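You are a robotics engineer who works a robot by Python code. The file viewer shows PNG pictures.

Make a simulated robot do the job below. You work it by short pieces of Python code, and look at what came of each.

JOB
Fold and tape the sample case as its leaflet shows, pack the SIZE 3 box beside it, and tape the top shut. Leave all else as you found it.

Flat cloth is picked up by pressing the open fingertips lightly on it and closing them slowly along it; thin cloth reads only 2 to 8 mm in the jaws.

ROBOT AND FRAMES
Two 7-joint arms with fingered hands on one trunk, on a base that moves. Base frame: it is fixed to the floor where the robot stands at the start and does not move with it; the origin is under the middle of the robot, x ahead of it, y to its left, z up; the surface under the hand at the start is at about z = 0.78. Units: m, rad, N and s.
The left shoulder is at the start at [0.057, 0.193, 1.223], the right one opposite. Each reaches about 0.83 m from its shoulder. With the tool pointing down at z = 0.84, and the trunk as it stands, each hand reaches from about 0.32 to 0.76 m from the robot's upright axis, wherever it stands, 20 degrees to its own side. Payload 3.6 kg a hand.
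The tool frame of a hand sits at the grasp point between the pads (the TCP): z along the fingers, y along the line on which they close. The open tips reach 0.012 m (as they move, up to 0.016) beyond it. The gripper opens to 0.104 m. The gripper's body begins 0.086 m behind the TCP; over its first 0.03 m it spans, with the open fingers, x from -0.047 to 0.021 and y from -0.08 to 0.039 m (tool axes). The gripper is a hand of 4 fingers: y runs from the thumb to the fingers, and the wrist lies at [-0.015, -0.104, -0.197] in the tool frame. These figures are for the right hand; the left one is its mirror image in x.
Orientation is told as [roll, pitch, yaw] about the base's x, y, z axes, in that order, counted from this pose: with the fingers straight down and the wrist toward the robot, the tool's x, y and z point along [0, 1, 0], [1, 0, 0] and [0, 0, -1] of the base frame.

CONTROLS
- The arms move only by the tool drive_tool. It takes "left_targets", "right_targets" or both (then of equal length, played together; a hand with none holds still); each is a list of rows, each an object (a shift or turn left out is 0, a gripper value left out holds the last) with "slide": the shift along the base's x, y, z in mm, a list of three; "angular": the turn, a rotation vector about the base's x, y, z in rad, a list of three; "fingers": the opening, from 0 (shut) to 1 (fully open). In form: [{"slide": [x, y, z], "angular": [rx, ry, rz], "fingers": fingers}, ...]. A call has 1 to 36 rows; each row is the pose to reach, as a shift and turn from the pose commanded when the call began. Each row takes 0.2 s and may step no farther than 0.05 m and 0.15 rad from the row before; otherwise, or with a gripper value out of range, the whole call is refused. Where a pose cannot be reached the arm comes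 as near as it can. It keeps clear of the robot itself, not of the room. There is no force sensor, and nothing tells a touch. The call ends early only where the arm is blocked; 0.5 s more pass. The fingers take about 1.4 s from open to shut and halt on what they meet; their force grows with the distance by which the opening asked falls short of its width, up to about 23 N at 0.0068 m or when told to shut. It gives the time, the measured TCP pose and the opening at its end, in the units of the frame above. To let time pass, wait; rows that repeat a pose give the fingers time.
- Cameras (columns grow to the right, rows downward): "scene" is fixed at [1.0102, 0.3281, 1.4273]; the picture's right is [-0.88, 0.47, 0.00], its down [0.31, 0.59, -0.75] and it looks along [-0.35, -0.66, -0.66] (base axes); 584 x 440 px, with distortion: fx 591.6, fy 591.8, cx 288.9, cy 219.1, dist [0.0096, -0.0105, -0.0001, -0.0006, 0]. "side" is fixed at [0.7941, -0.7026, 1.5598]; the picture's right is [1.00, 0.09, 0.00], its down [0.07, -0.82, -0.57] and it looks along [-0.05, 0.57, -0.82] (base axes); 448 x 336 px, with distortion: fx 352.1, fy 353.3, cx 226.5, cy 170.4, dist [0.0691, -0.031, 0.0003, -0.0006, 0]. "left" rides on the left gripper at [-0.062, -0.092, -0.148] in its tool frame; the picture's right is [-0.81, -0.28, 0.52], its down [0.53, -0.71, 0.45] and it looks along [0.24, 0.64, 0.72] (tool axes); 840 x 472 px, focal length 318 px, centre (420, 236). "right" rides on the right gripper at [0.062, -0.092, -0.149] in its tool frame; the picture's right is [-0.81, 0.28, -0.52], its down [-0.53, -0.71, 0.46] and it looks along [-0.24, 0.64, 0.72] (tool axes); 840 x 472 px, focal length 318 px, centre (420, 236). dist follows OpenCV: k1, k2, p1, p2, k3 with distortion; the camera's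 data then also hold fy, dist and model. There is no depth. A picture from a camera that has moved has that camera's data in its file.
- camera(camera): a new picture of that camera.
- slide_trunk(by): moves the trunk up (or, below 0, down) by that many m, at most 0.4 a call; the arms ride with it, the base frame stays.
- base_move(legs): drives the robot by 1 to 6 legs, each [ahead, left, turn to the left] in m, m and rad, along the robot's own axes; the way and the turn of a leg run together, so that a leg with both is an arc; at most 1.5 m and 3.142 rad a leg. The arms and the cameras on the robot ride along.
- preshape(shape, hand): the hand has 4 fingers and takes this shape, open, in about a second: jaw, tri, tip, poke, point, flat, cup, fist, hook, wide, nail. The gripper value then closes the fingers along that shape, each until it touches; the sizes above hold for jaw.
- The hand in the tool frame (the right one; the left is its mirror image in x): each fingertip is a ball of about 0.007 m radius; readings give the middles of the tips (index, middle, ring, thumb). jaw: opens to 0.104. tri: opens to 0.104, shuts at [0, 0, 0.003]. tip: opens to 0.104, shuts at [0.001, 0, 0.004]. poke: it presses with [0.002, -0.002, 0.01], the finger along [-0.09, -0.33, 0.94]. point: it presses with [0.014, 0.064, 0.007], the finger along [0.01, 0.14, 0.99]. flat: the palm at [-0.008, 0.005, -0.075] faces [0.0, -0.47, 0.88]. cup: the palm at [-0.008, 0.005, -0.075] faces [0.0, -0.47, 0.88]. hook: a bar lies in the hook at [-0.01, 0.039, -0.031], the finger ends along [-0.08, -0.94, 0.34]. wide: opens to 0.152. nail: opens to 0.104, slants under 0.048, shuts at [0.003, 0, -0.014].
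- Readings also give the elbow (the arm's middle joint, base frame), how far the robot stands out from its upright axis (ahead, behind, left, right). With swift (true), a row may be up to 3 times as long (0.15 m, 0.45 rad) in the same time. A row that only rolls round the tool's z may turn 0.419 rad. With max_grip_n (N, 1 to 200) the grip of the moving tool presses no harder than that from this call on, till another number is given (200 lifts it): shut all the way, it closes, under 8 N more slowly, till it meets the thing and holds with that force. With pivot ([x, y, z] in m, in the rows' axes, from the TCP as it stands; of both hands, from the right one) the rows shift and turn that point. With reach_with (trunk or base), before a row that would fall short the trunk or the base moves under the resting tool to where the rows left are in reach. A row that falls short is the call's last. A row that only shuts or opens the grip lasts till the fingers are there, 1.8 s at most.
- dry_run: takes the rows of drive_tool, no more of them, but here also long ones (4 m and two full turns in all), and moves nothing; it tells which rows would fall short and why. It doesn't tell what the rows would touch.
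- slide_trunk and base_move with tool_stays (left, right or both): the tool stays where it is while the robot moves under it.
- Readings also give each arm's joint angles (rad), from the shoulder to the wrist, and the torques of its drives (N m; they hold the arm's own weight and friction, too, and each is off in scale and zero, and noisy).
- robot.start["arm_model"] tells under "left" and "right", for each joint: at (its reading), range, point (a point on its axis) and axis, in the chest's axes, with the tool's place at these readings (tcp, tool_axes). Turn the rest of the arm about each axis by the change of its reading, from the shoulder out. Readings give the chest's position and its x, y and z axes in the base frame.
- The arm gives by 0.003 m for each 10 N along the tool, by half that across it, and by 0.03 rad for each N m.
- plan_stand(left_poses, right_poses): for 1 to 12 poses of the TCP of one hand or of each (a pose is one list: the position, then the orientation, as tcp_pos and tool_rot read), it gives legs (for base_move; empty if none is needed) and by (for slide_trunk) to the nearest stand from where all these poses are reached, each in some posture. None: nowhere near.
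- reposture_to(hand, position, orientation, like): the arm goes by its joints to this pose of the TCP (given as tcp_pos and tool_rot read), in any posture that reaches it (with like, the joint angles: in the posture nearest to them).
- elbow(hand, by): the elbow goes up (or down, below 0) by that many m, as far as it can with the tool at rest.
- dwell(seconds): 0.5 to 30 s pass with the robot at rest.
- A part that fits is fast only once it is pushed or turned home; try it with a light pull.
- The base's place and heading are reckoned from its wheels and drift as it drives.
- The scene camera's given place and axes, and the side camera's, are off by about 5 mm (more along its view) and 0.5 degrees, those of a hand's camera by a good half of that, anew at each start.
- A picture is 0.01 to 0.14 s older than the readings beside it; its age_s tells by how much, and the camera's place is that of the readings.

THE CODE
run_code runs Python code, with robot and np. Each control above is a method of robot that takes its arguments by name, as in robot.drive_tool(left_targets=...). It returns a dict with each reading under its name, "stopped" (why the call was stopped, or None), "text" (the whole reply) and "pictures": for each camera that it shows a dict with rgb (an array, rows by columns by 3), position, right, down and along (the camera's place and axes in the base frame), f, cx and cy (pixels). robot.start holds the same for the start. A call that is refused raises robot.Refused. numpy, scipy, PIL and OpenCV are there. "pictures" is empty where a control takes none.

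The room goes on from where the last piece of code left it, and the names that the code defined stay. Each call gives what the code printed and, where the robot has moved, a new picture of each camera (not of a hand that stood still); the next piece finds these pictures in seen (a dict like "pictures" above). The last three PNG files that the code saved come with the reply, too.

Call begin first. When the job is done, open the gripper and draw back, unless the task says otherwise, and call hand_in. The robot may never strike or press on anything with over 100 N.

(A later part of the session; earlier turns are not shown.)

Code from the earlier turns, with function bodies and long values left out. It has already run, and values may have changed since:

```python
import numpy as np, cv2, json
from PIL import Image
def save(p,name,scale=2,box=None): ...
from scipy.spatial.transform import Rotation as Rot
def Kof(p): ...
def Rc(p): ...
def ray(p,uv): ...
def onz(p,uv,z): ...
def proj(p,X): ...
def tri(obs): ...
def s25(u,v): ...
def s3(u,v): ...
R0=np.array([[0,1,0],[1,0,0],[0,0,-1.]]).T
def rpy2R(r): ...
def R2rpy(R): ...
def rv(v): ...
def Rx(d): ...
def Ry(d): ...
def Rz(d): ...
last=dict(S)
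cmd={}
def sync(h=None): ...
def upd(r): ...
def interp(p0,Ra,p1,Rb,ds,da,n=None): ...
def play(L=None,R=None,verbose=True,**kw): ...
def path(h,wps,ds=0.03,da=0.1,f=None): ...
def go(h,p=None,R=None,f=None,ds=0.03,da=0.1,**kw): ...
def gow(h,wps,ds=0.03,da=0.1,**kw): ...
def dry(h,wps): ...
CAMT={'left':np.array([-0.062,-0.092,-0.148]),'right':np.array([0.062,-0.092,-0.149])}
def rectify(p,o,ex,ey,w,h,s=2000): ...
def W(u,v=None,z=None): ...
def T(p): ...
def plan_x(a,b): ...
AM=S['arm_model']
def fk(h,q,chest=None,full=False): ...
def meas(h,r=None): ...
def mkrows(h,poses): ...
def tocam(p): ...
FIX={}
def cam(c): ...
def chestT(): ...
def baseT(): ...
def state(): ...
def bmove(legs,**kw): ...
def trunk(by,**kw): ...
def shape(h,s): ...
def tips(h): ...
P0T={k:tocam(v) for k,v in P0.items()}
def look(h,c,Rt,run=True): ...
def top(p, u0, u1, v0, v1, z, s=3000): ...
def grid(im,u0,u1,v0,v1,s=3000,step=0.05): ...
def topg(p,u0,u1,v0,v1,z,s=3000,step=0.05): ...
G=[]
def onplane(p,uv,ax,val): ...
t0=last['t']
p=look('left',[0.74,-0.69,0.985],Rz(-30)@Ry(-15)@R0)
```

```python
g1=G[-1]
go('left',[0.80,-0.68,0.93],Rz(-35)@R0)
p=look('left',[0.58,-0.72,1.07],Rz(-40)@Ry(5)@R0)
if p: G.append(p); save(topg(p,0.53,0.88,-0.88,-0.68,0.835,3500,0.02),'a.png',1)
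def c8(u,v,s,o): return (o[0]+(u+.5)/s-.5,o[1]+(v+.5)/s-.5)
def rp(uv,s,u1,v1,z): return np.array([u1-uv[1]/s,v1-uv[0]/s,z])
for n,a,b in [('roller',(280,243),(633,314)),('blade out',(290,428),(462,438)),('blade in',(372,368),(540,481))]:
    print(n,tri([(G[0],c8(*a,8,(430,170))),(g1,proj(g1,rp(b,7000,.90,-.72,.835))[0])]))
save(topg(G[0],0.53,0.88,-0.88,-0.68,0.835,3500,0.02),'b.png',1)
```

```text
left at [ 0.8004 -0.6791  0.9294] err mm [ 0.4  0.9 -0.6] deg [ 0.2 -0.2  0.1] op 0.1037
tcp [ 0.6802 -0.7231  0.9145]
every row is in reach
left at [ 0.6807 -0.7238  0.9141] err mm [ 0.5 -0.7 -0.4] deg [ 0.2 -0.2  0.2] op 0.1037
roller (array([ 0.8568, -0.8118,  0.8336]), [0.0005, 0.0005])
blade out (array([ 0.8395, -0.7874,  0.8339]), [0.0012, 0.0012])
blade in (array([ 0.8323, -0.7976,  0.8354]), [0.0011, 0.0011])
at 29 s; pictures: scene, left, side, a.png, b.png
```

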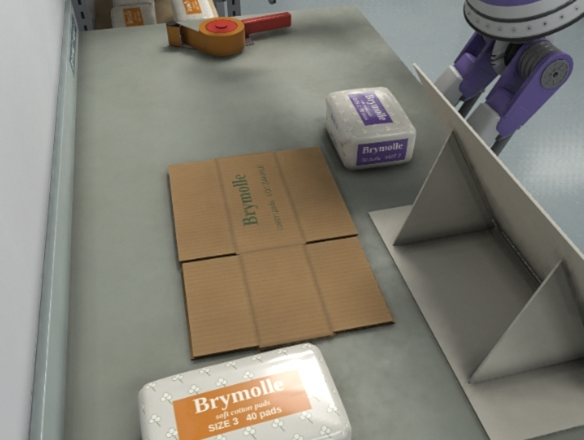

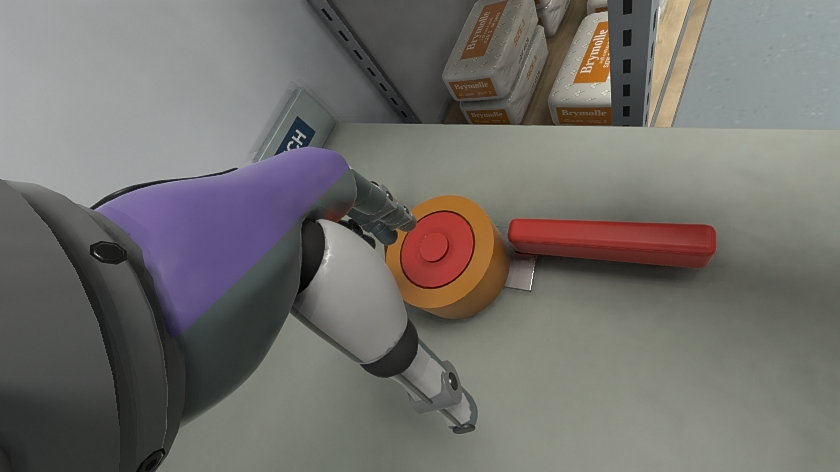

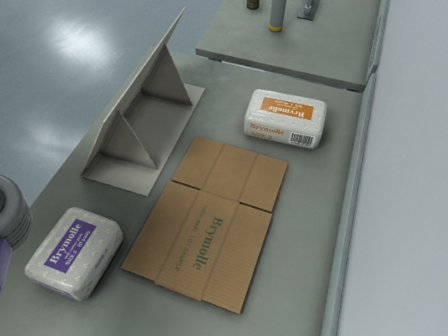

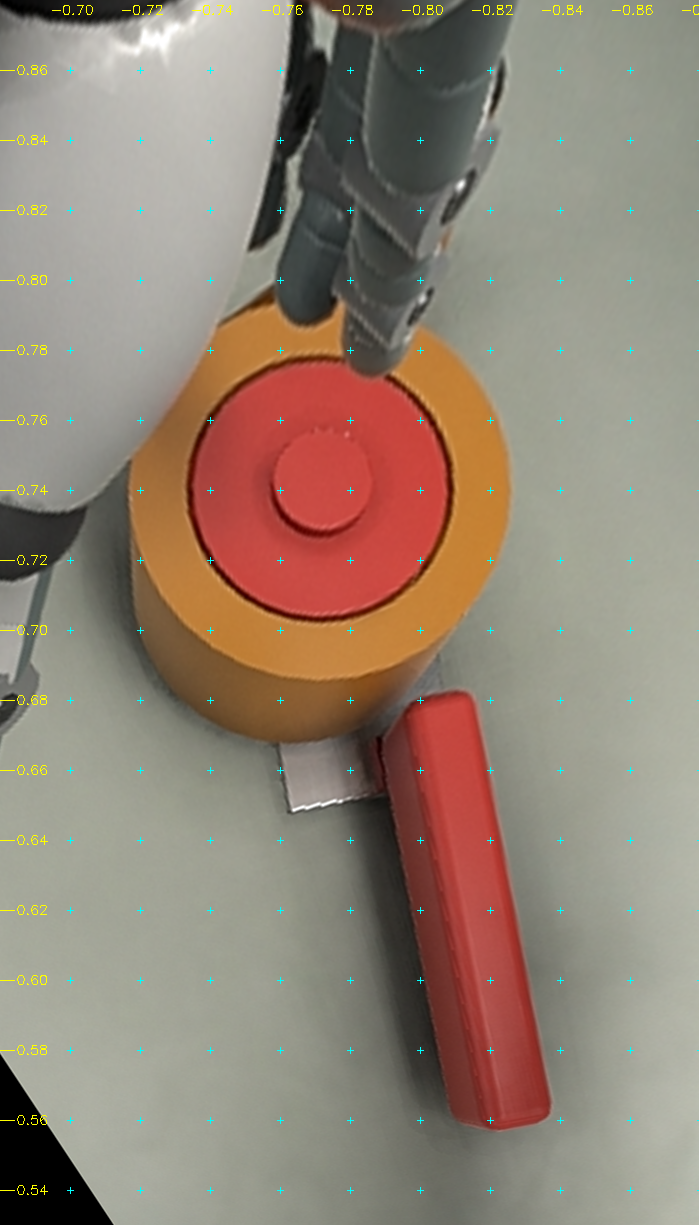

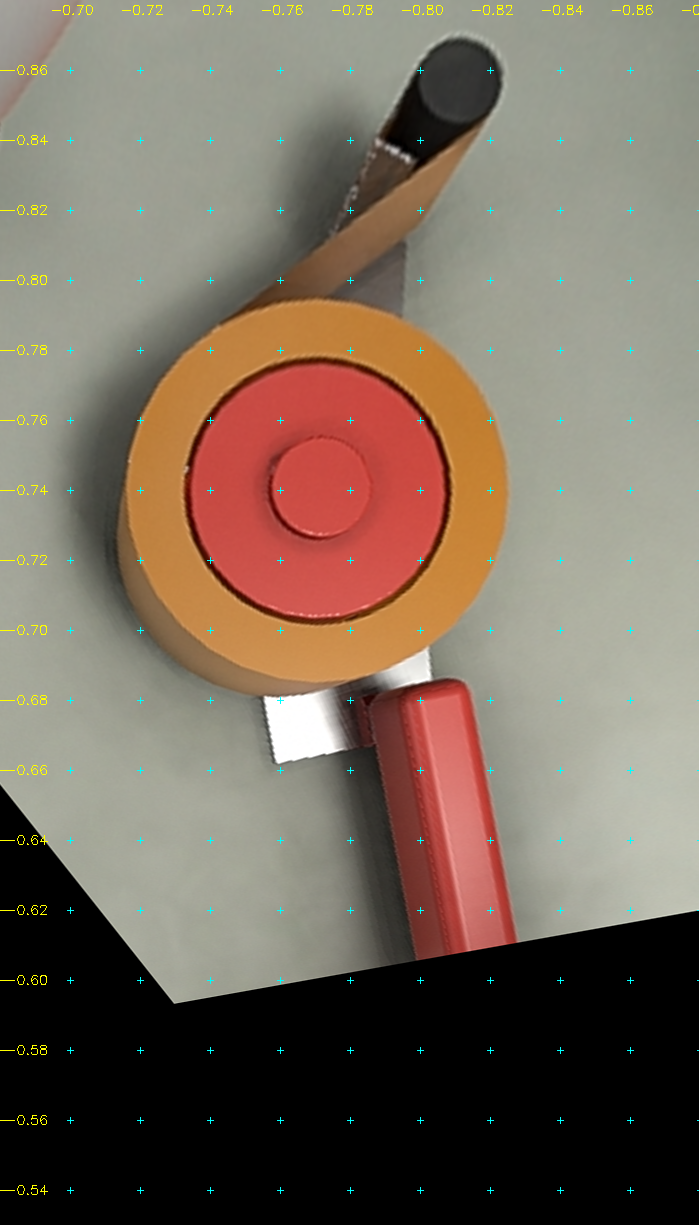

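```python
from scipy.optimize import least_squares
WR={'right':np.array([-0.015,-0.104,-0.197]),'left':np.array([0.015,-0.104,-0.197])}
def fkT(h,q,chest=None): return fk(h,q,chest=chest if chest is not None else chestT(),full=True)
def ik(h,p,Rm,q0=None,chest=None,w=0.02,margin=0.03,mid=0.0):
    q0=np.array(last[h+'_joint angles'] if q0 is None else q0,float); rg=np.array(AM[h]['range']); lo,hi=rg[:,0]+margin,rg[:,1]-margin
    ch=chest if chest is not None else chestT(); q=np.clip(q0,lo,hi)
    for it in range(80):
        a,b,pts,axs=fk(h,q,ch,True)
        e=np.r_[p-a,0.25*Rot.from_matrix(Rm@b.T).as_rotvec()]
        if np.linalg.norm(e)<2e-4: break
        J=np.vstack([np.cross(axs,a-pts).T,0.25*axs.T]); act=np.ones(7,bool)
        for k in range(3):
            Ja=J*act; dq=Ja.T@np.linalg.solve(Ja@Ja.T+1e-4*np.eye(6),e)
            bad=((q<=lo+1e-6)&(dq<0))|((q>=hi-1e-6)&(dq>0))
            if not bad.any(): break
            act&=~bad
        m=np.abs(dq).max()
        if m>0.3: dq*=0.3/m
        q=np.clip(q+dq,lo,hi)
    a,b,pts,axs=fk(h,q,ch,True)
    return q,np.linalg.norm(p-a),np.linalg.norm(Rot.from_matrix(Rm@b.T).as_rotvec()),pts[3]
def armpts(h):
    p,Rm=meas(h); _,_,pts,_=fkT(h,last[h+'_joint angles']); return pts[1],T(last[h+'_elbow']),p+Rm@WR[h],p+Rm@CAMT[h],p
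LEAF=np.array([[0.406+(0.555-0.406)*a,v,0.783+(1.045-0.783)*a] for a in np.linspace(0,1,12) for v in np.linspace(-0.12,0.305,22)])
def segd(P,a,b):
    t=np.clip((P-a)@(b-a)/((b-a)@(b-a)),0,1); return np.linalg.norm(P-a-t[:,None]*(b-a),axis=1).min()
def leafgap(h,pts=None):
    s,e,w,c,p=pts or armpts(h)
    return np.round([segd(LEAF,s,e)-0.065,segd(LEAF,e,w)-0.06,segd(LEAF,w,p)-0.05,segd(LEAF,w,c)-0.03],3)
go('left',[0.74,-0.55,1.08],Rz(-20)@Ry(-20)@R0)
r=trunk(0.08); state()
go('left',[0.80,-0.40,1.19],Rz(-10)@Ry(-30)@R0)
state(); print(armpts('left'),leafgap('left'))
```

```text
left at [ 0.7382 -0.5498  1.0798] err mm [-1.8  0.2 -0.2] deg [-0.  -0.1  0.2] op 0.1037
left [ 0.7407 -0.551   1.1562] [ -0.2 -19.7 -20.1] op 0.1037 jaw q [ 1.16  0.44 -0.91  1.92  0.49 -1.36  0.74] el [ 0.47 -0.25  1.17]
right [ 0.5306 -0.9136  1.0773] [0.3 0.3 0.2] op 0.1037 jaw q [ 0.52  1.96 -0.76  2.37  0.98 -0.6   1.  ] el [ 0.19 -1.04  1.41]
t 32.5 base [ 0.2099 -0.557   0.0006] chest [ 0.1974 -0.5565  1.3128] bow 7.6 trunk [-0.533, 0.003]
left at [ 0.7999 -0.3996  1.1934] err mm [-0.1  0.4  3.4] deg [ 0.4 -0.3  0. ] op 0.1037
left [ 0.7999 -0.3996  1.1934] [  0.5 -30.2 -10.2] op 0.1037 jaw q [ 1.09  0.73 -0.74  1.89  0.49 -1.11  0.7 ] el [ 0.43 -0.17  1.19]
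right [ 0.5303 -0.9142  1.0783] [0.1 0.  0.2] op 0.1037 jaw q [ 0.52  1.97 -0.77  2.38  0.97 -0.6   1.01] el [ 0.2  -1.04  1.41]
t 34.3 base [ 0.2098 -0.557   0.0006] chest [ 0.1974 -0.5566  1.3123] bow 7.7 trunk [-0.533, 0.003]
(array([ 0.2168, -0.364 ,  1.3096]), array([ 0.4312, -0.1708,  1.1876]), array([ 0.6162, -0.353 ,  1.3115]), array([ 0.6374, -0.4347,  1.2746]), array([ 0.7999, -0.3996,  1.1934])) [0.131 0.136 0.307 0.329]
at 34 s; pictures: scene, right, left, side
```

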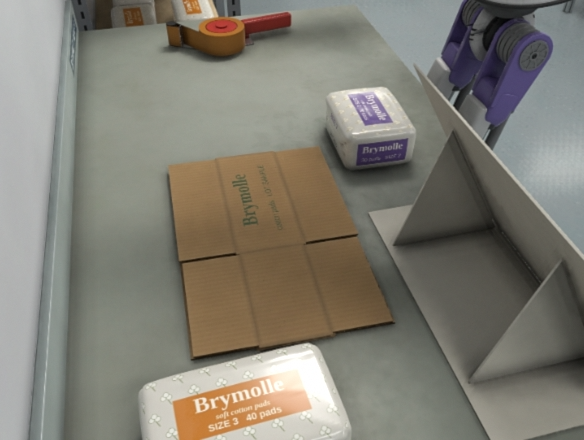

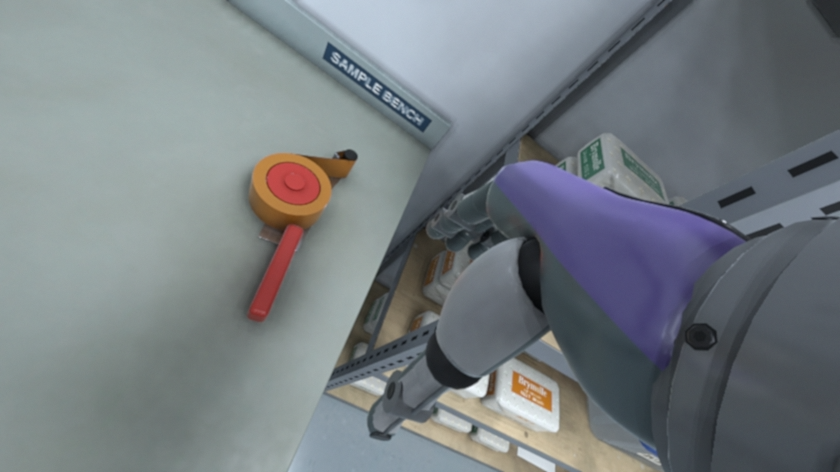

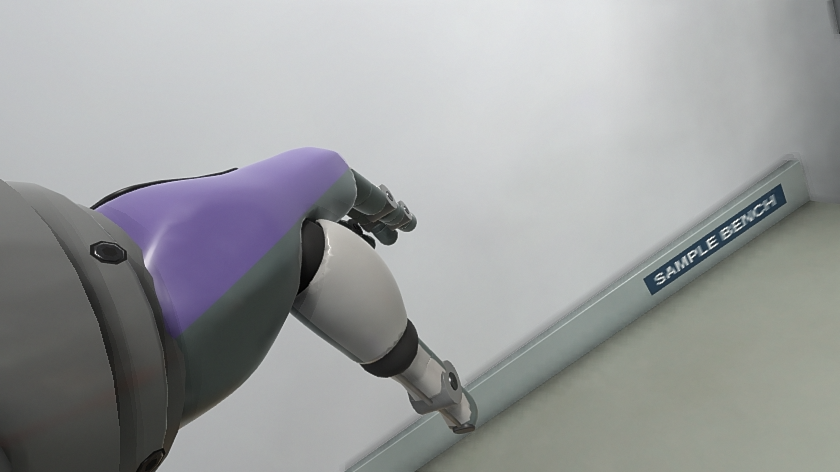

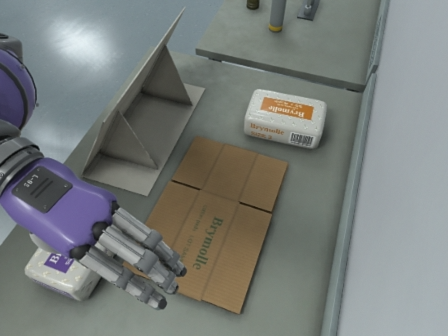

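```python
go('right',[0.60,-0.85,1.10],Rz(10)@Ry(-10)@R0)
bmove([[0.0,0.22,0]])
print(leafgap('left'),leafgap('right'))
r=upd(robot.elbow(hand='left',by=0.12)); sync(); state()
Cs=[]
Rt=Rz(-20)@Ry(10)@R0
p=look('left',[0.66,-0.05,1.26],Rt)
if p: Cs.append(p); save(topg(p,0.58,0.98,-0.36,0.34,0.79,2000),'a.png',1)
state();print(leafgap('left'),leafgap('right'))
```

```text
right at [ 0.601  -0.851   1.1018] err mm [ 1.  -1.   1.8] deg [-0.4 -0.2 -0.2] op 0.1037
[0.126 0.128 0.207 0.23 ] [0.531 0.544 0.469 0.484]
left [ 0.799  -0.182   1.1919] [  0.5 -30.2 -10. ] op 0.1037 jaw q [ 1.69  0.92 -1.55  1.89  0.53 -0.88  1.19] el [0.43 0.08 1.31]
right [ 0.6009 -0.6351  1.1021] [ -0.2 -10.3   9.9] op 0.1037 jaw q [ 0.51  1.64 -0.53  2.34  0.89 -0.78  0.88] el [ 0.24 -0.85  1.33]
t 40.0 base [ 0.2099 -0.3392  0.0086] chest [ 0.1955 -0.3406  1.3128] bow 7.7 trunk [-0.533, 0.004]
tcp [ 0.7422 -0.0139  1.0983]
every row is in reach
left at [ 0.7405 -0.0138  1.0974] err mm [-1.7  0.1 -0.9] deg [-0.2 -0.2  0.3] op 0.1037
left [ 0.7405 -0.0138  1.0974] [ -0.2   9.7 -19.7] op 0.1037 jaw q [ 1.76  1.01 -1.66  1.4   1.59 -1.06  0.04] el [0.4  0.1  1.32]
right [ 0.6009 -0.635   1.102 ] [ -0.5 -10.3   9.8] op 0.1037 jaw q [ 0.5   1.64 -0.53  2.34  0.89 -0.78  0.88] el [ 0.24 -0.85  1.32]
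t 42.0 base [ 0.21   -0.3391  0.0086] chest [ 0.1954 -0.3396  1.3128] bow 7.6 trunk [-0.533, 0.004]
[0.245 0.207 0.143 0.208] [0.531 0.545 0.47  0.485]
at 42 s; pictures: scene, right, left, side, a.png
```

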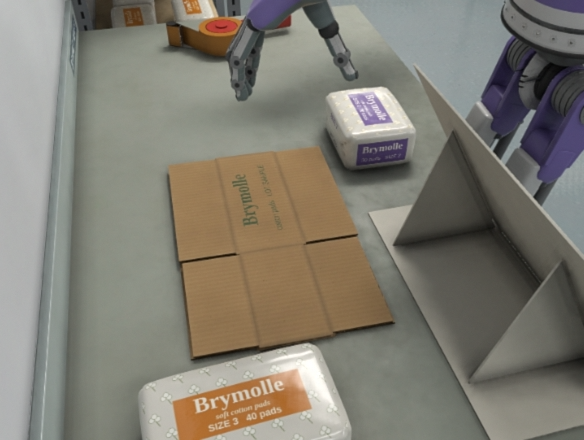

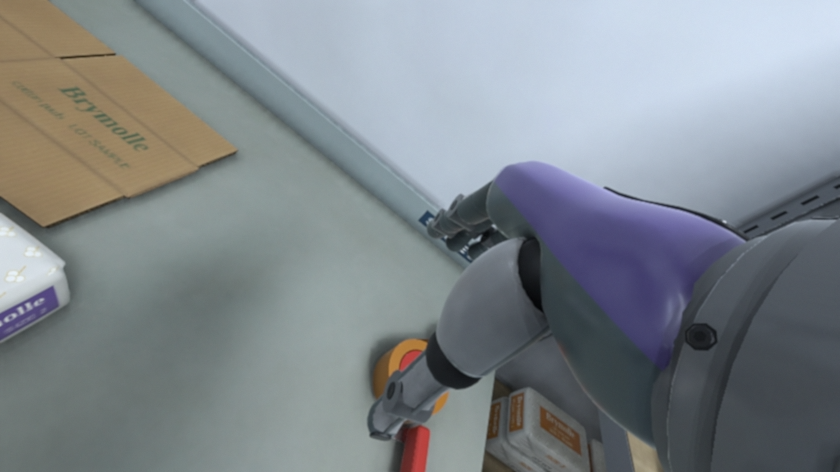

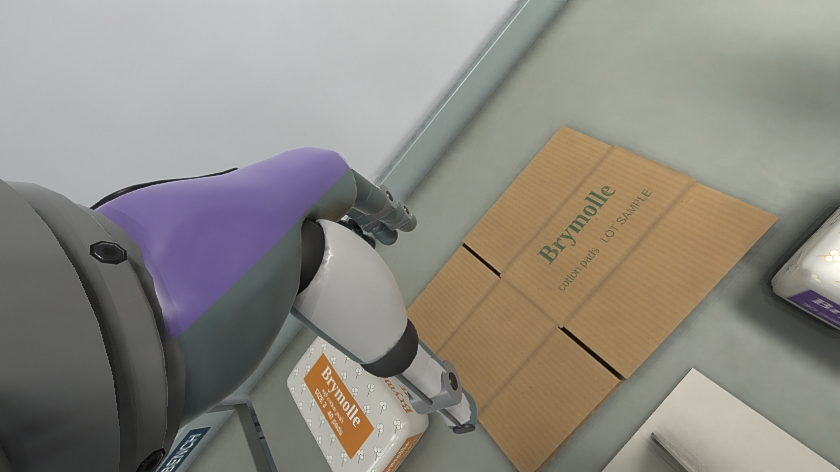

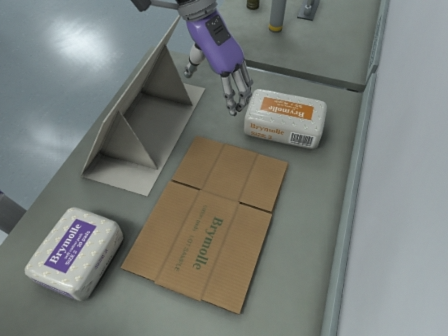

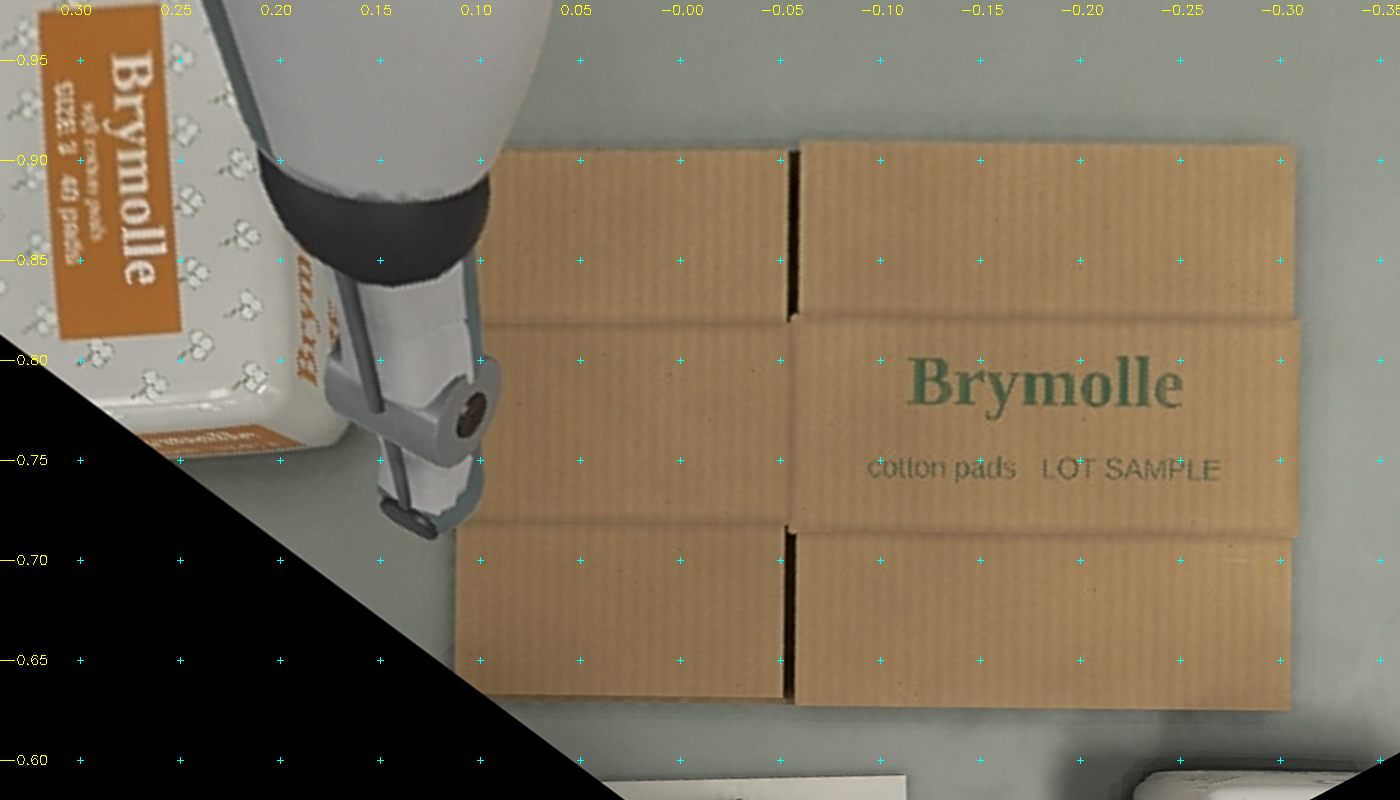

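```python
go('left',[0.76,-0.10,1.15],Rz(-20)@Ry(0)@R0)
bmove([[0.0,0.30,-0.008]])
print(leafgap('left'),leafgap('right')); state()
p=look('left',[0.72,0.30,1.24],Rz(-35)@Ry(10)@R0)
if p: Cs.append(p); save(topg(p,0.58,1.0,-0.1,0.36,0.855,2500),'a.png',1)
state();print(leafgap('left'),leafgap('right'))
```

```text
left at [ 0.7587 -0.1008  1.1497] err mm [-1.3 -0.8 -0.3] deg [ 0.1 -0.1 -0.2] op 0.1037
[0.268 0.237 0.181 0.241] [0.38  0.296 0.18  0.239]
left [0.7604 0.1942 1.1502] [  0.   -0.1 -20.7] op 0.1037 jaw q [ 1.84  0.96 -1.64  1.59  1.46 -0.99  0.32] el [0.42 0.39 1.34]
right [ 0.6001 -0.3387  1.1019] [ -0.4 -10.2   9.6] op 0.1037 jaw q [ 0.51  1.64 -0.53  2.34  0.89 -0.78  0.88] el [ 0.24 -0.55  1.32]
t 46.9 base [ 0.2115 -0.0405 -0.0024] chest [ 0.1964 -0.0413  1.3121] bow 7.8 trunk [-0.532, 0.004]
tcp [0.8087 0.3136 1.0783]
every row is in reach
left at [0.8087 0.3138 1.078 ] err mm [-0.1  0.2 -0.3] deg [-0.3  0.   0. ] op 0.1038
left [0.8087 0.3138 1.078 ] [ -0.3   9.9 -35. ] op 0.1038 jaw q [ 1.65  0.7  -1.51  0.67  1.83 -1.18 -0.71] el [0.47 0.33 1.3 ]
right [ 0.6003 -0.339   1.1018] [ -0.5 -10.3   9.5] op 0.1037 jaw q [ 0.51  1.64 -0.53  2.34  0.89 -0.78  0.88] el [ 0.24 -0.55  1.33]
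t 48.3 base [ 0.2115 -0.0404 -0.0024] chest [ 0.1958 -0.0414  1.3129] bow 7.8 trunk [-0.532, 0.004]
[0.202 0.193 0.205 0.225] [0.381 0.296 0.181 0.239]
at 48 s; pictures: scene, right, left, side, a.png
```

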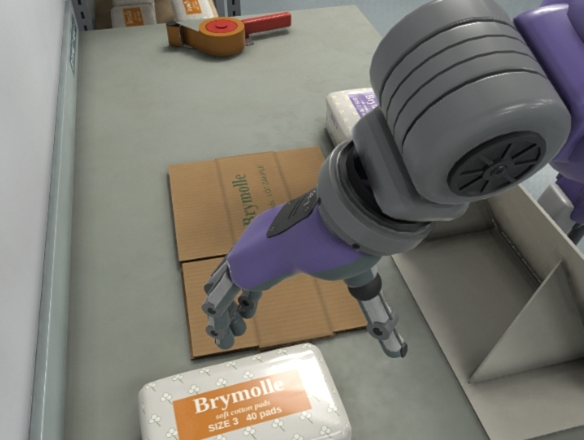

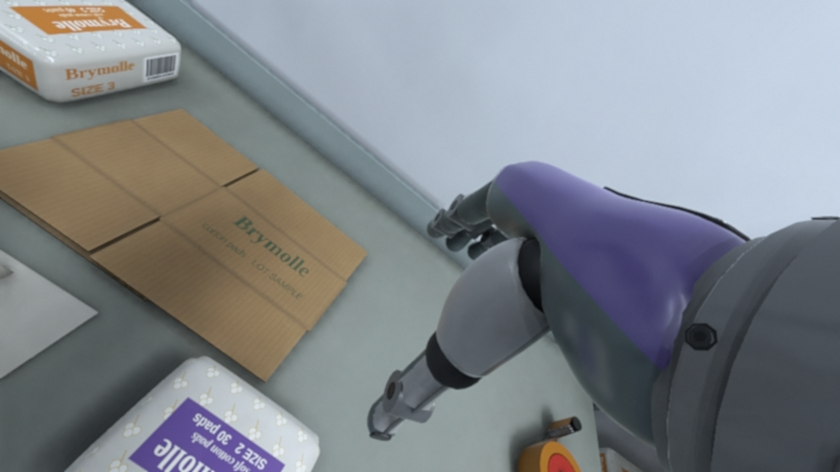

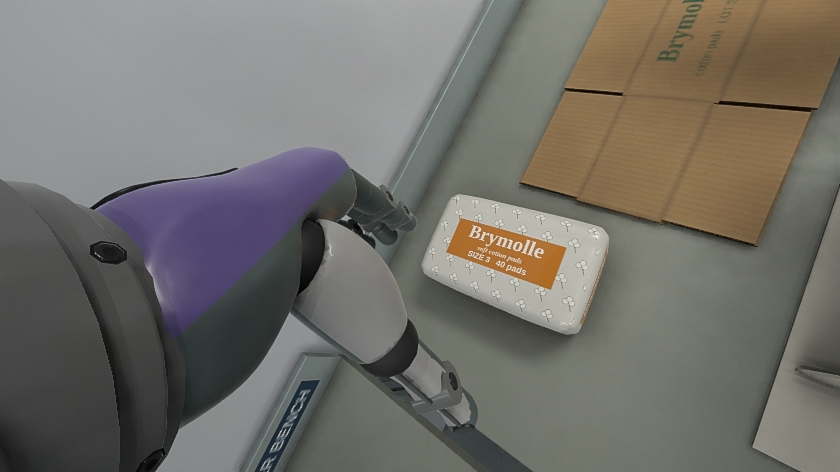

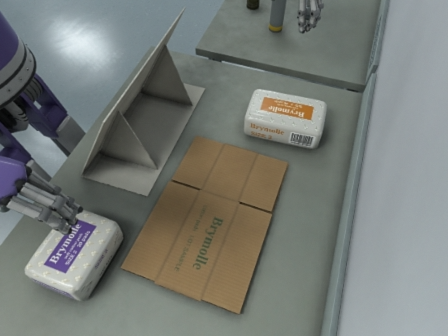

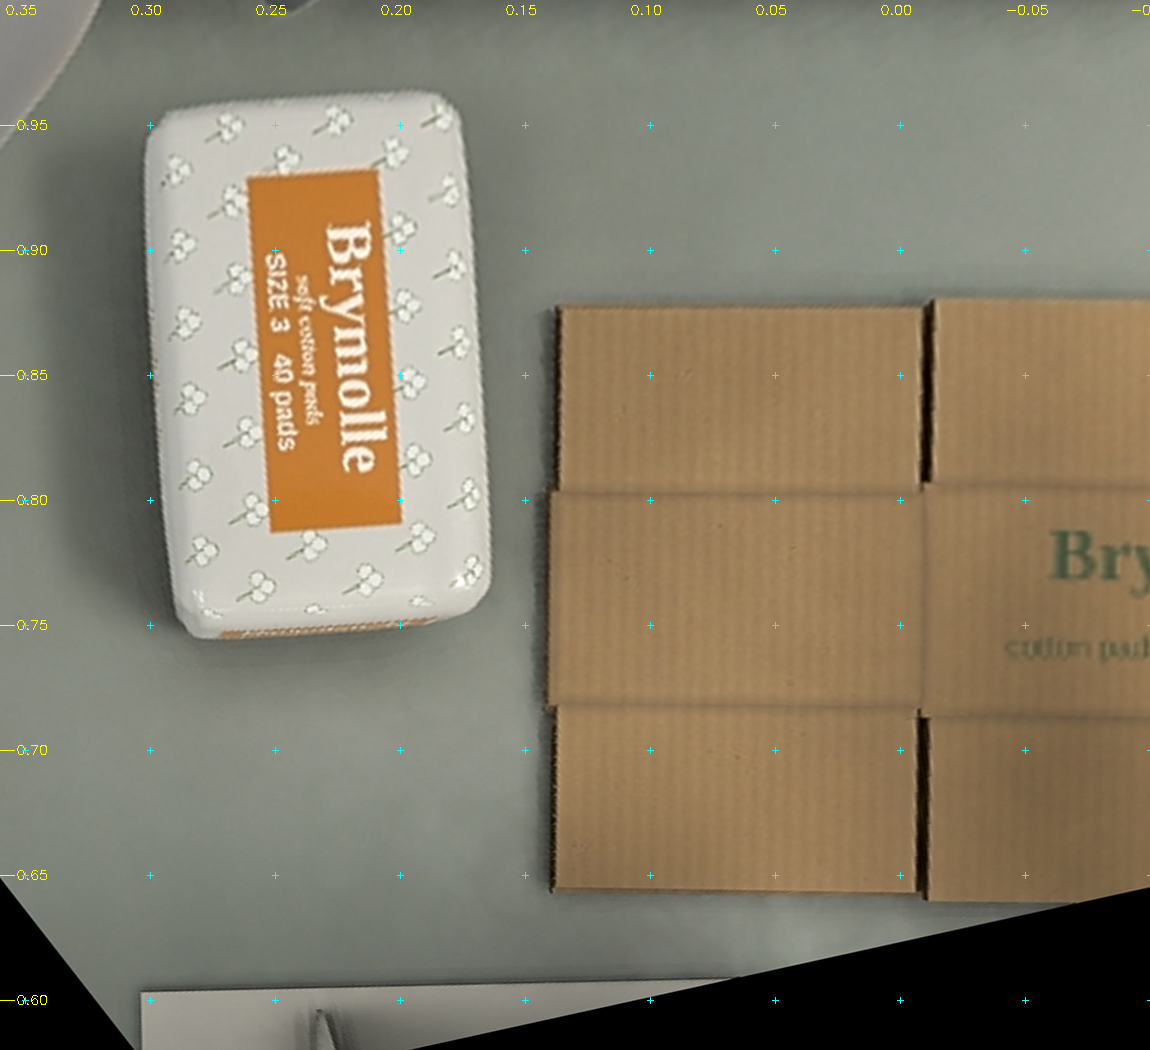

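```python
c0,c1=Cs[0],Cs[1]; rr=cam('right'); scT,sdT=P0T['scene'],P0T['side']
def r0(x,y): return proj(c0,rp((x,y),2000,.98,.34,.79))[0]
def r1(x,y): return proj(c1,rp((x,y),2500,1.0,.36,.855))[0]
OB={
'lab_fl':{'c0':r0(39,12),'c1':r1(247,177),'sd':s3(941,320)},
'lab_fr':{'c0':r0(158,3),'c1':r1(378,168),'sd':s3(934,360),'sc':s25(433,1002)},
'lab_nr':{'c0':r0(181,331),'c1':r1(402,522),'sd':s3(780,329),'sc':s25(745,925)},
'lab_nl':{'c0':r0(60,340),'c1':r1(270,533),'sd':s3(790,291),'sc':s25(779,1020)},
'c_fr':{'c0':r0(1295,146),'sc':s25(421,413),'sd':s3(722,938),'rr':(367,254)},
'c_nr':{'c0':r0(1290,709),'sc':s25(800,367),'sd':s3(364,803),'rr':(265,380)},
'c_nl':{'c1':r1(556,887),'sc':s25(986,803),'sd':s3(589,409)},
'c_fl':{'c1':r1(562,307),'sc':s25(481,891),'sd':s3(864,486),'rr':(181,108)},
'slot_fi':{'c0':r0(794,316),'c1':r1(927,484),'sc':s25(592,634),'sd':s3(719,607),'rr':(224,186)},
'slot_ni':{'c0':r0(790,530),'c1':r1(922,713),'sc':s25(764,607),'sd':s3(601,569),'rr':(161,218)},
'long_fo':{'c0':r0(801,140),'c1':r1(935,299),'sc':s25(448,652),'sd':s3(815,640),'rr':(260,169)},
'long_no':{'c0':r0(795,705),'c1':r1(928,900),'sc':s25(893,584),'sd':s3(513,545)},
'wall_rf':{'c0':r0(1300,321),'sc':s25(540,396),'sd':s3(605,902),'rr':(348,283)},
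'wall_rn':{'c0':r0(1298,537),'sc':s25(688,379),'sd':s3(466,850),'rr':(308,332)},
'wall_lf':{'c1':r1(552,491),'sc':s25(648,871),'sd':s3(775,459)},
'wall_ln':{'c1':r1(549,707),'sc':s25(833,835),'sd':s3(673,430)},
'stand_fr':{'c0':r0(906,775),'sc':s25(921,531),'sd':s3(443,587),'rr':(98,314)},
'stand_fl':{'c1':r1(141,992),'sd':s3(614,265)},
}
CA={'c0':c0,'c1':c1,'rr':rr,'sc':scT,'sd':sdT}
def adj(p,d):
    q=dict(p); Rm=rv(d[3:6]); q['position']=p['position']+d[:3]
    for k in('right','down','along'): q[k]=Rm@p[k]
    return q
names=list(OB); cn=list(CA)
X0=np.array([tri([(CA[c],uv) for c,uv in OB[n].items()])[0] for n in names])
sg={'c0':(.004,.006),'c1':(.002,.004),'rr':(.002,.004),'sc':(.008,.01),'sd':(.008,.01)}
def res(x):
    D=x[:6*len(cn)].reshape(-1,6); X=x[6*len(cn):].reshape(-1,3); out=[]
    cs={c:adj(CA[c],D[i]) for i,c in enumerate(cn)}
    for i,c in enumerate(cn): out+=list(D[i,:3]/sg[c][0])+list(D[i,3:]/sg[c][1])
    for n,Xi in zip(names,X):
        for c,uv in OB[n].items(): out+=list((proj(cs[c],Xi)[0]-uv)/(1.0 if c=='rr' else 0.5))
    return np.array(out)
so=least_squares(res,np.r_[np.zeros(6*len(cn)),X0.ravel()],loss='soft_l1')
D=so.x[:6*len(cn)].reshape(-1,6); X=so.x[6*len(cn):].reshape(-1,3)
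for c,d in zip(cn,D): print(c,(d[:3]*1000).round(1),np.degrees(d[3:]).round(2))
for n,x in zip(names,X): print(n,x)
print(np.sqrt(np.mean(so.fun[30:]**2)))
PT=dict(zip(names,X))
for c,k in(('scene','sc'),('side','sd')):
    q=adj(CA[k],D[cn.index(k)]); FIX[c]={a:q[a] for a in('position','right','down','along')}
```

```text
c0 [ 0.4 -5.5 -2.5] [ 0.02 -0.13  0.09]
c1 [ 1.3 -0.3 -0.5] [-0.07  0.02  0.14]
rr [-0.6  1.3  0.9] [ 0.13  0.03 -0.13]
sc [-9.6  5.  -0.7] [0.13 0.17 0.79]
sd [-4.  -5.5  4.3] [ 0.14 -0.09  0.12]
lab_fl [0.9289 0.2614 0.8571]
lab_fr [0.9315 0.2096 0.8586]
lab_nr [0.7919 0.2001 0.8573]
lab_nl [0.788  0.251  0.8583]
c_fr [ 0.9065 -0.3096  0.7924]
c_nr [ 0.6276 -0.3073  0.7925]
c_nl [0.6335 0.1071 0.7853]
c_fl [0.9068 0.1057 0.7875]
slot_fi [ 0.8225 -0.0619  0.7923]
slot_ni [ 0.7161 -0.0604  0.7923]
long_fo [ 0.9084 -0.0649  0.7931]
long_no [ 0.6295 -0.0631  0.7924]
wall_rf [ 0.8209 -0.3137  0.7906]
wall_rn [ 0.7126 -0.3129  0.7896]
wall_lf [0.8207 0.1094 0.7842]
wall_ln [0.719  0.1098 0.7849]
stand_fr [ 0.5933 -0.1193  0.782 ]
stand_fl [0.5831 0.3028 0.7838]
0.7687343109114473
at 48 s; pictures: none, as the robot has not moved
```

```python
go('left',[0.78,0.20,1.08],Rz(-35)@Ry(0)@R0)
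def fing(h,f,n=1,**kw):
    return play(**{('L' if h=='left' else 'R'):[(cmd[h][0],cmd[h][1],f)]*n},verbose=False,**kw)
def crop_at(p,X,half=90,scale=2):
    u,v=proj(p,X)[0]; M=np.array([[scale,0,scale*(half-u)],[0,scale,scale*(half-v)]],float)
    return cv2.warpAffine(p['rgb'],M,(int(2*half*scale),int(2*half*scale)),flags=cv2.INTER_CUBIC)
def sheet(ims,nc,name):
    h,w=ims[0].shape[:2]; nr=-(-len(ims)//nc); out=np.zeros((nr*h,nc*w,3),np.uint8)
    for i,im in enumerate(ims): out[i//nc*h:i//nc*h+h,i%nc*w:i%nc*w+w]=im
    Image.fromarray(out).save(name)
SH={};ims=[]
for s_,fs in [('jaw',[1,.5,0]),('wide',[1,.8,0]),('tip',[1,0]),('hook',[1,.5,0]),('fist',[1,0]),('flat',[1,.5,0]),('cup',[1,0]),('point',[1]),('poke',[1])]:
    shape('left',s_)
    for f in fs:
        if f!=1: fing('left',f)
        SH[s_,f]=np.array(last['left_fingertips']); print(s_,f,last['left_opening'],(SH[s_,f]*1000).round().astype(int).tolist())
        im=crop_at(cam('scene'),cmd['left'][0]+[0,0,0.045],130,1.1); cv2.putText(im,f'{s_} {f}',(5,20),0,.7,(255,255,0),2); ims.append(im)
sheet(ims,5,'a.png'); shape('left','jaw'); print(last['t'])
```

```text
left at [0.7792 0.1987 1.0812] err mm [-0.8 -1.3  1.2] deg [0.3 0.1 0.1] op 0.1038
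jaw 1 0.1038 [[-6, 58, 3], [11, 59, 5], [27, 59, 0], [-1, -59, 2]]
jaw 0.5 0.0509 [[-6, 33, 3], [11, 33, 5], [28, 34, 0], [0, -34, 3]]
jaw 0 0.0 [[-7, 3, 4], [11, 3, 4], [27, 4, -1], [0, -7, 3]]
wide 1 0.1474 [[-6, 81, -13], [12, 79, -11], [28, 80, -14], [0, -80, -12]]
wide 0.8 0.1222 [[-6, 62, 0], [11, 67, -1], [27, 69, -6], [0, -59, 0]]
wide 0 0.0001 [[-6, 4, 5], [11, 3, 4], [28, 3, 1], [0, -7, 4]]
tip 1 0.0959 [[-1, 54, 4], [9, -4, -46], [26, -9, -53], [0, -52, 3]]
tip 0 0.0 [[-2, 2, 4], [9, -4, -46], [26, -7, -55], [0, -8, 3]]
hook 1 0.0401 [[-8, 36, -15], [10, 39, -10], [28, 32, -15], [-50, 49, -44]]
hook 0.5 0.0204 [[-7, 12, -32], [10, 13, -27], [27, 7, -33], [-46, 49, -42]]
hook 0 0.0016 [[-7, 3, -54], [10, 2, -51], [28, 0, -54], [-41, 52, -43]]
fist 1 0.0002 [[-5, -5, -56], [10, -7, -55], [25, -11, -58], [-21, 22, -21]]
fist 0 0.0002 [[-5, -6, -59], [10, -7, -57], [25, -10, -63], [-20, 18, -19]]
flat 1 0.096 [[-12, 89, -18], [11, 104, -15], [32, 93, -19], [-43, 54, -47]]
flat 0.5 0.096 [[-12, 96, -24], [11, 106, -20], [33, 98, -23], [-41, 56, -47]]
flat 0 0.096 [[-12, 96, -24], [11, 106, -20], [33, 98, -23], [-41, 56, -47]]
cup 1 0.0601 [[-19, 97, -26], [10, 107, -21], [38, 102, -28], [-52, 42, -35]]
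cup 0 0.0 [[-13, 41, 2], [10, 40, 8], [30, 28, 3], [-54, 41, -35]]
point 1 0.0 [[-14, 66, -2], [9, -7, -55], [25, -10, -60], [-17, 31, -26]]
poke 1 0.0 [[-2, 2, 4], [9, -2, -42], [25, -7, -52], [-13, 1, -37]]
93.1
at 93 s; pictures: scene, left, side, a.png
```

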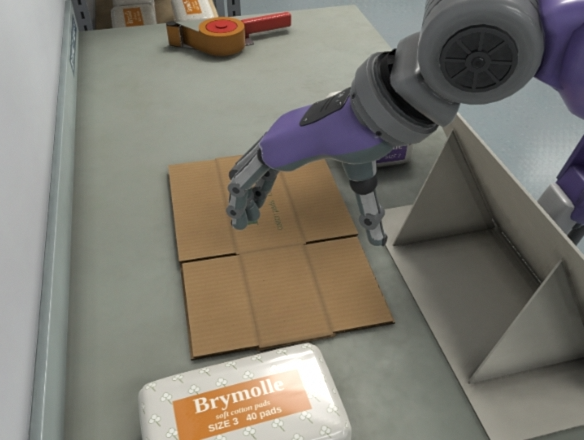

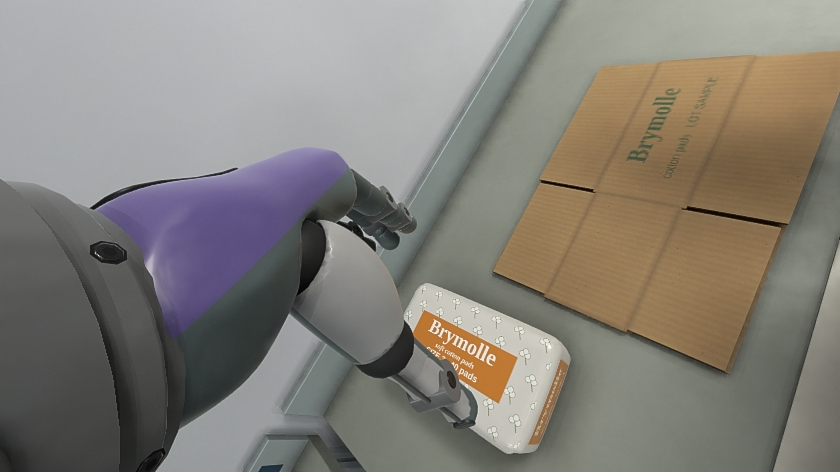

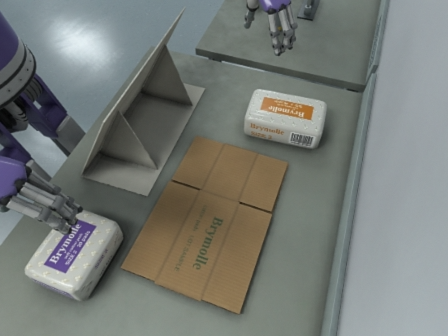

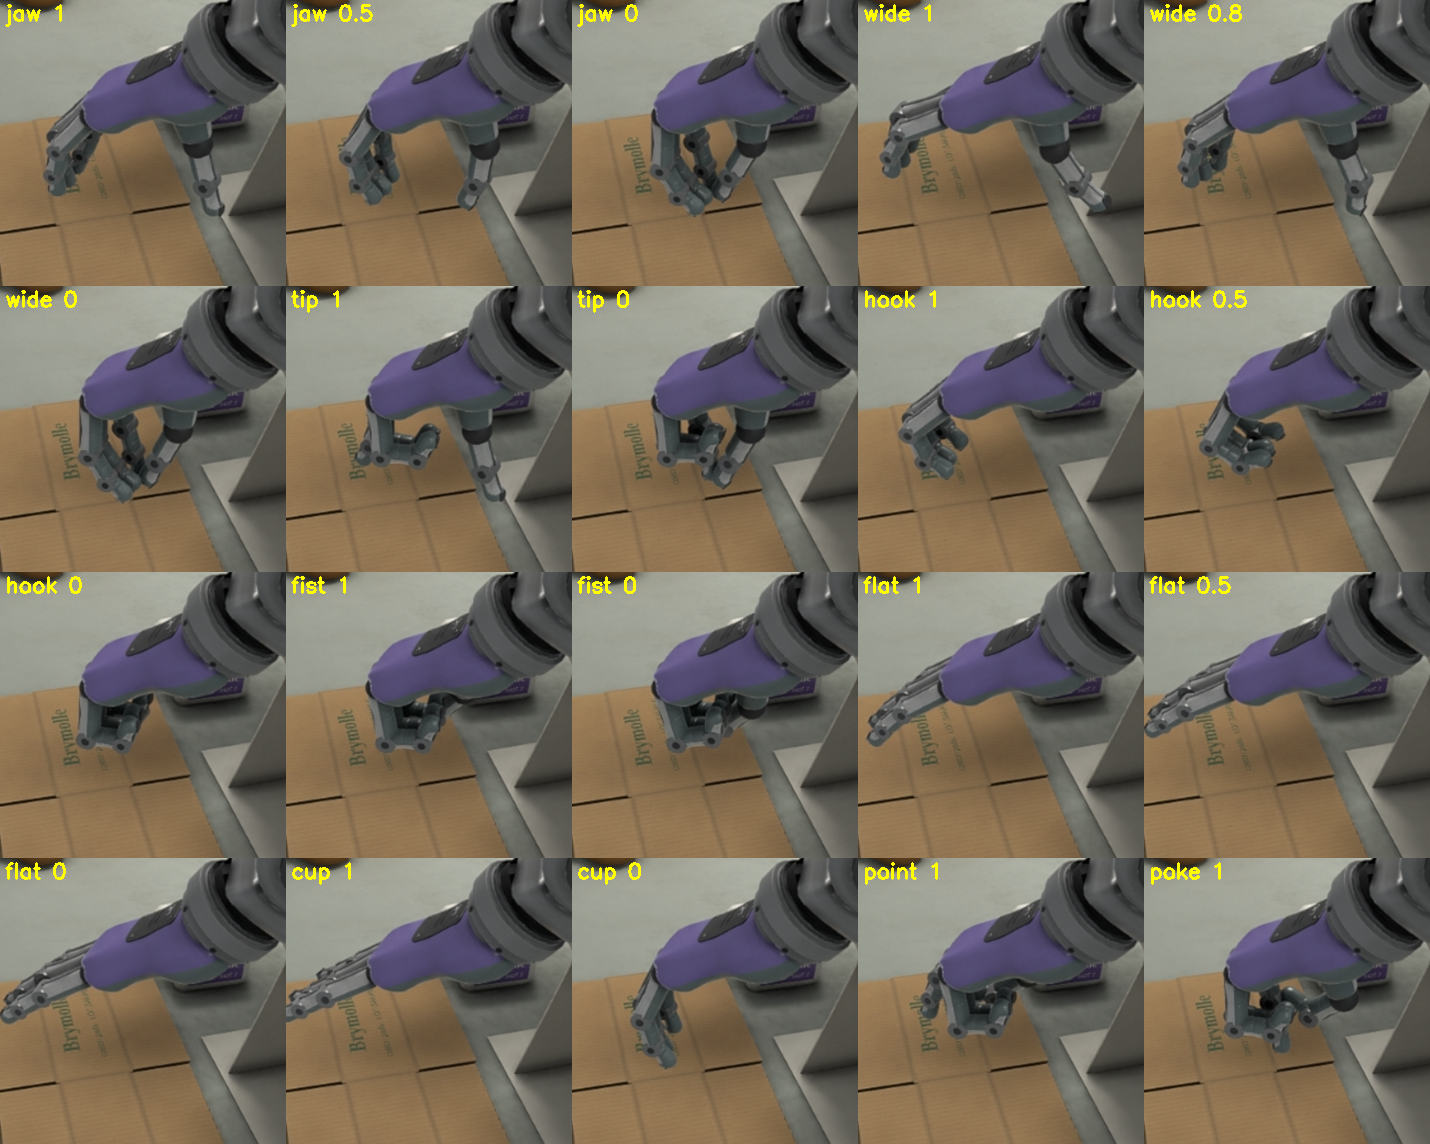

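```python
go('left',[0.78,0.15,1.14],Rz(-50)@Ry(5)@R0,f=0)
trunk(-0.08); state(); print(leafgap('left'),leafgap('right'))
def predict(h,wps,q=None,chest=None,ds=0.04,da=0.15,start=None,show=True):
    p,Ra=start or cmd[h]; q=np.array(last[h+'_joint angles']) if q is None else q; ch=chest or chestT()
    for w in wps:
        p1=np.array(w[0],float); Rb=w[1] if len(w)>1 and w[1] is not None else Ra; worst=0; gm=np.ones(4)
        for a,b in interp(p,Ra,p1,Rb,ds,da):
            q,ep,er,el=ik(h,a,b,q,ch); worst=max(worst,ep,er*0.25)
            sh=fk(h,q,ch,True)[2][1]
            gm=np.minimum(gm,leafgap(h,(sh,el,a+b@WR[h],a+b@CAMT[h],a)))
        if show: print(h,p1,'err %.3f'%worst,'q',q.round(2),'el',el.round(2),'wr',(p1+Rb@WR[h]).round(2),'leaf',gm)
        p,Ra=p1,Rb
    return q
for yaw,pit in[(-90,20),(-80,15),(-90,10)]:
    Rp=Rz(yaw)@Ry(pit)@R0
    predict('left',[([0.775,0.128,0.92],Rp),([0.775,0.128,0.792],Rp),([0.775,0.0,0.792],Rp)])
```

```text
left at [0.7789 0.151  1.1412] err mm [-1.1  1.   1.2] deg [0.1 0.  0.1] op 0.0666
left [0.7804 0.1486 1.0633] [  0.2   5.  -49.7] op 0.0195 jaw q [ 1.58  0.74 -0.8   1.52  1.38 -1.49 -0.26] el [0.5  0.34 1.15]
right [ 0.5984 -0.3385  1.0238] [ -0.2 -10.4   9.5] op 0.1037 jaw q [ 0.77  1.93 -0.67  2.5   0.72 -0.58  1.18] el [ 0.25 -0.53  1.32]
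t 98.0 base [ 0.2115 -0.0404 -0.0044] chest [ 0.248  -0.0425  1.2299] bow 23.0 trunk [-0.452, 0.084]
[0.06  0.063 0.174 0.185] [0.293 0.251 0.174 0.193]
left [0.775 0.128 0.92 ] err 0.000 q [ 1.54  0.52 -1.03  1.19  1.36 -1.55 -1.02] el [0.53 0.28 1.12] wr [0.79 0.16 1.14] leaf [0.011 0.014 0.169 0.134]
left [0.775 0.128 0.792] err 0.000 q [ 1.39  0.41 -1.08  0.92  1.29 -1.31 -1.21] el [0.52 0.25 1.07] wr [0.79 0.16 1.01] leaf [-0.022 -0.041  0.18   0.129]
left [0.775 0.    0.792] err 0.000 q [ 1.43  0.14 -1.14  0.79  1.21 -1.27 -1.05] el [0.54 0.17 1.07] wr [0.79 0.03 1.01] leaf [-0.035 -0.042  0.187  0.148]
left [0.775 0.128 0.92 ] err 0.000 q [ 1.49  0.57 -0.97  1.24  1.38 -1.47 -0.88] el [0.52 0.3  1.11] wr [0.78 0.18 1.14] leaf [0.008 0.007 0.167 0.126]
left [0.775 0.128 0.792] err 0.000 q [ 1.34  0.46 -1.02  0.98  1.32 -1.24 -1.08] el [0.51 0.27 1.06] wr [0.78 0.18 1.01] leaf [-0.017 -0.049  0.174  0.121]
left [0.775 0.    0.792] err 0.000 q [ 1.38  0.21 -1.09  0.9   1.21 -1.2  -0.88] el [0.53 0.19 1.06] wr [0.78 0.05 1.01] leaf [-0.037 -0.05   0.179  0.143]
left [0.775 0.128 0.92 ] err 0.000 q [ 1.48  0.56 -0.94  1.17  1.47 -1.5  -1.12] el [0.52 0.3  1.11] wr [0.79 0.2  1.13] leaf [0.007 0.005 0.168 0.132]
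left [0.775 0.128 0.792] err 0.000 q [ 1.35  0.44 -0.97  0.87  1.43 -1.3  -1.36] el [0.51 0.26 1.06] wr [0.79 0.2  1.  ] leaf [-0.019 -0.049  0.181  0.128]
left [0.775 0.    0.792] err 0.000 q [ 1.38  0.2  -1.05  0.83  1.33 -1.22 -1.16] el [0.53 0.19 1.06] wr [0.79 0.07 1.  ] leaf [-0.037 -0.05   0.189  0.152]
at 98 s; pictures: scene, right, left, side
```

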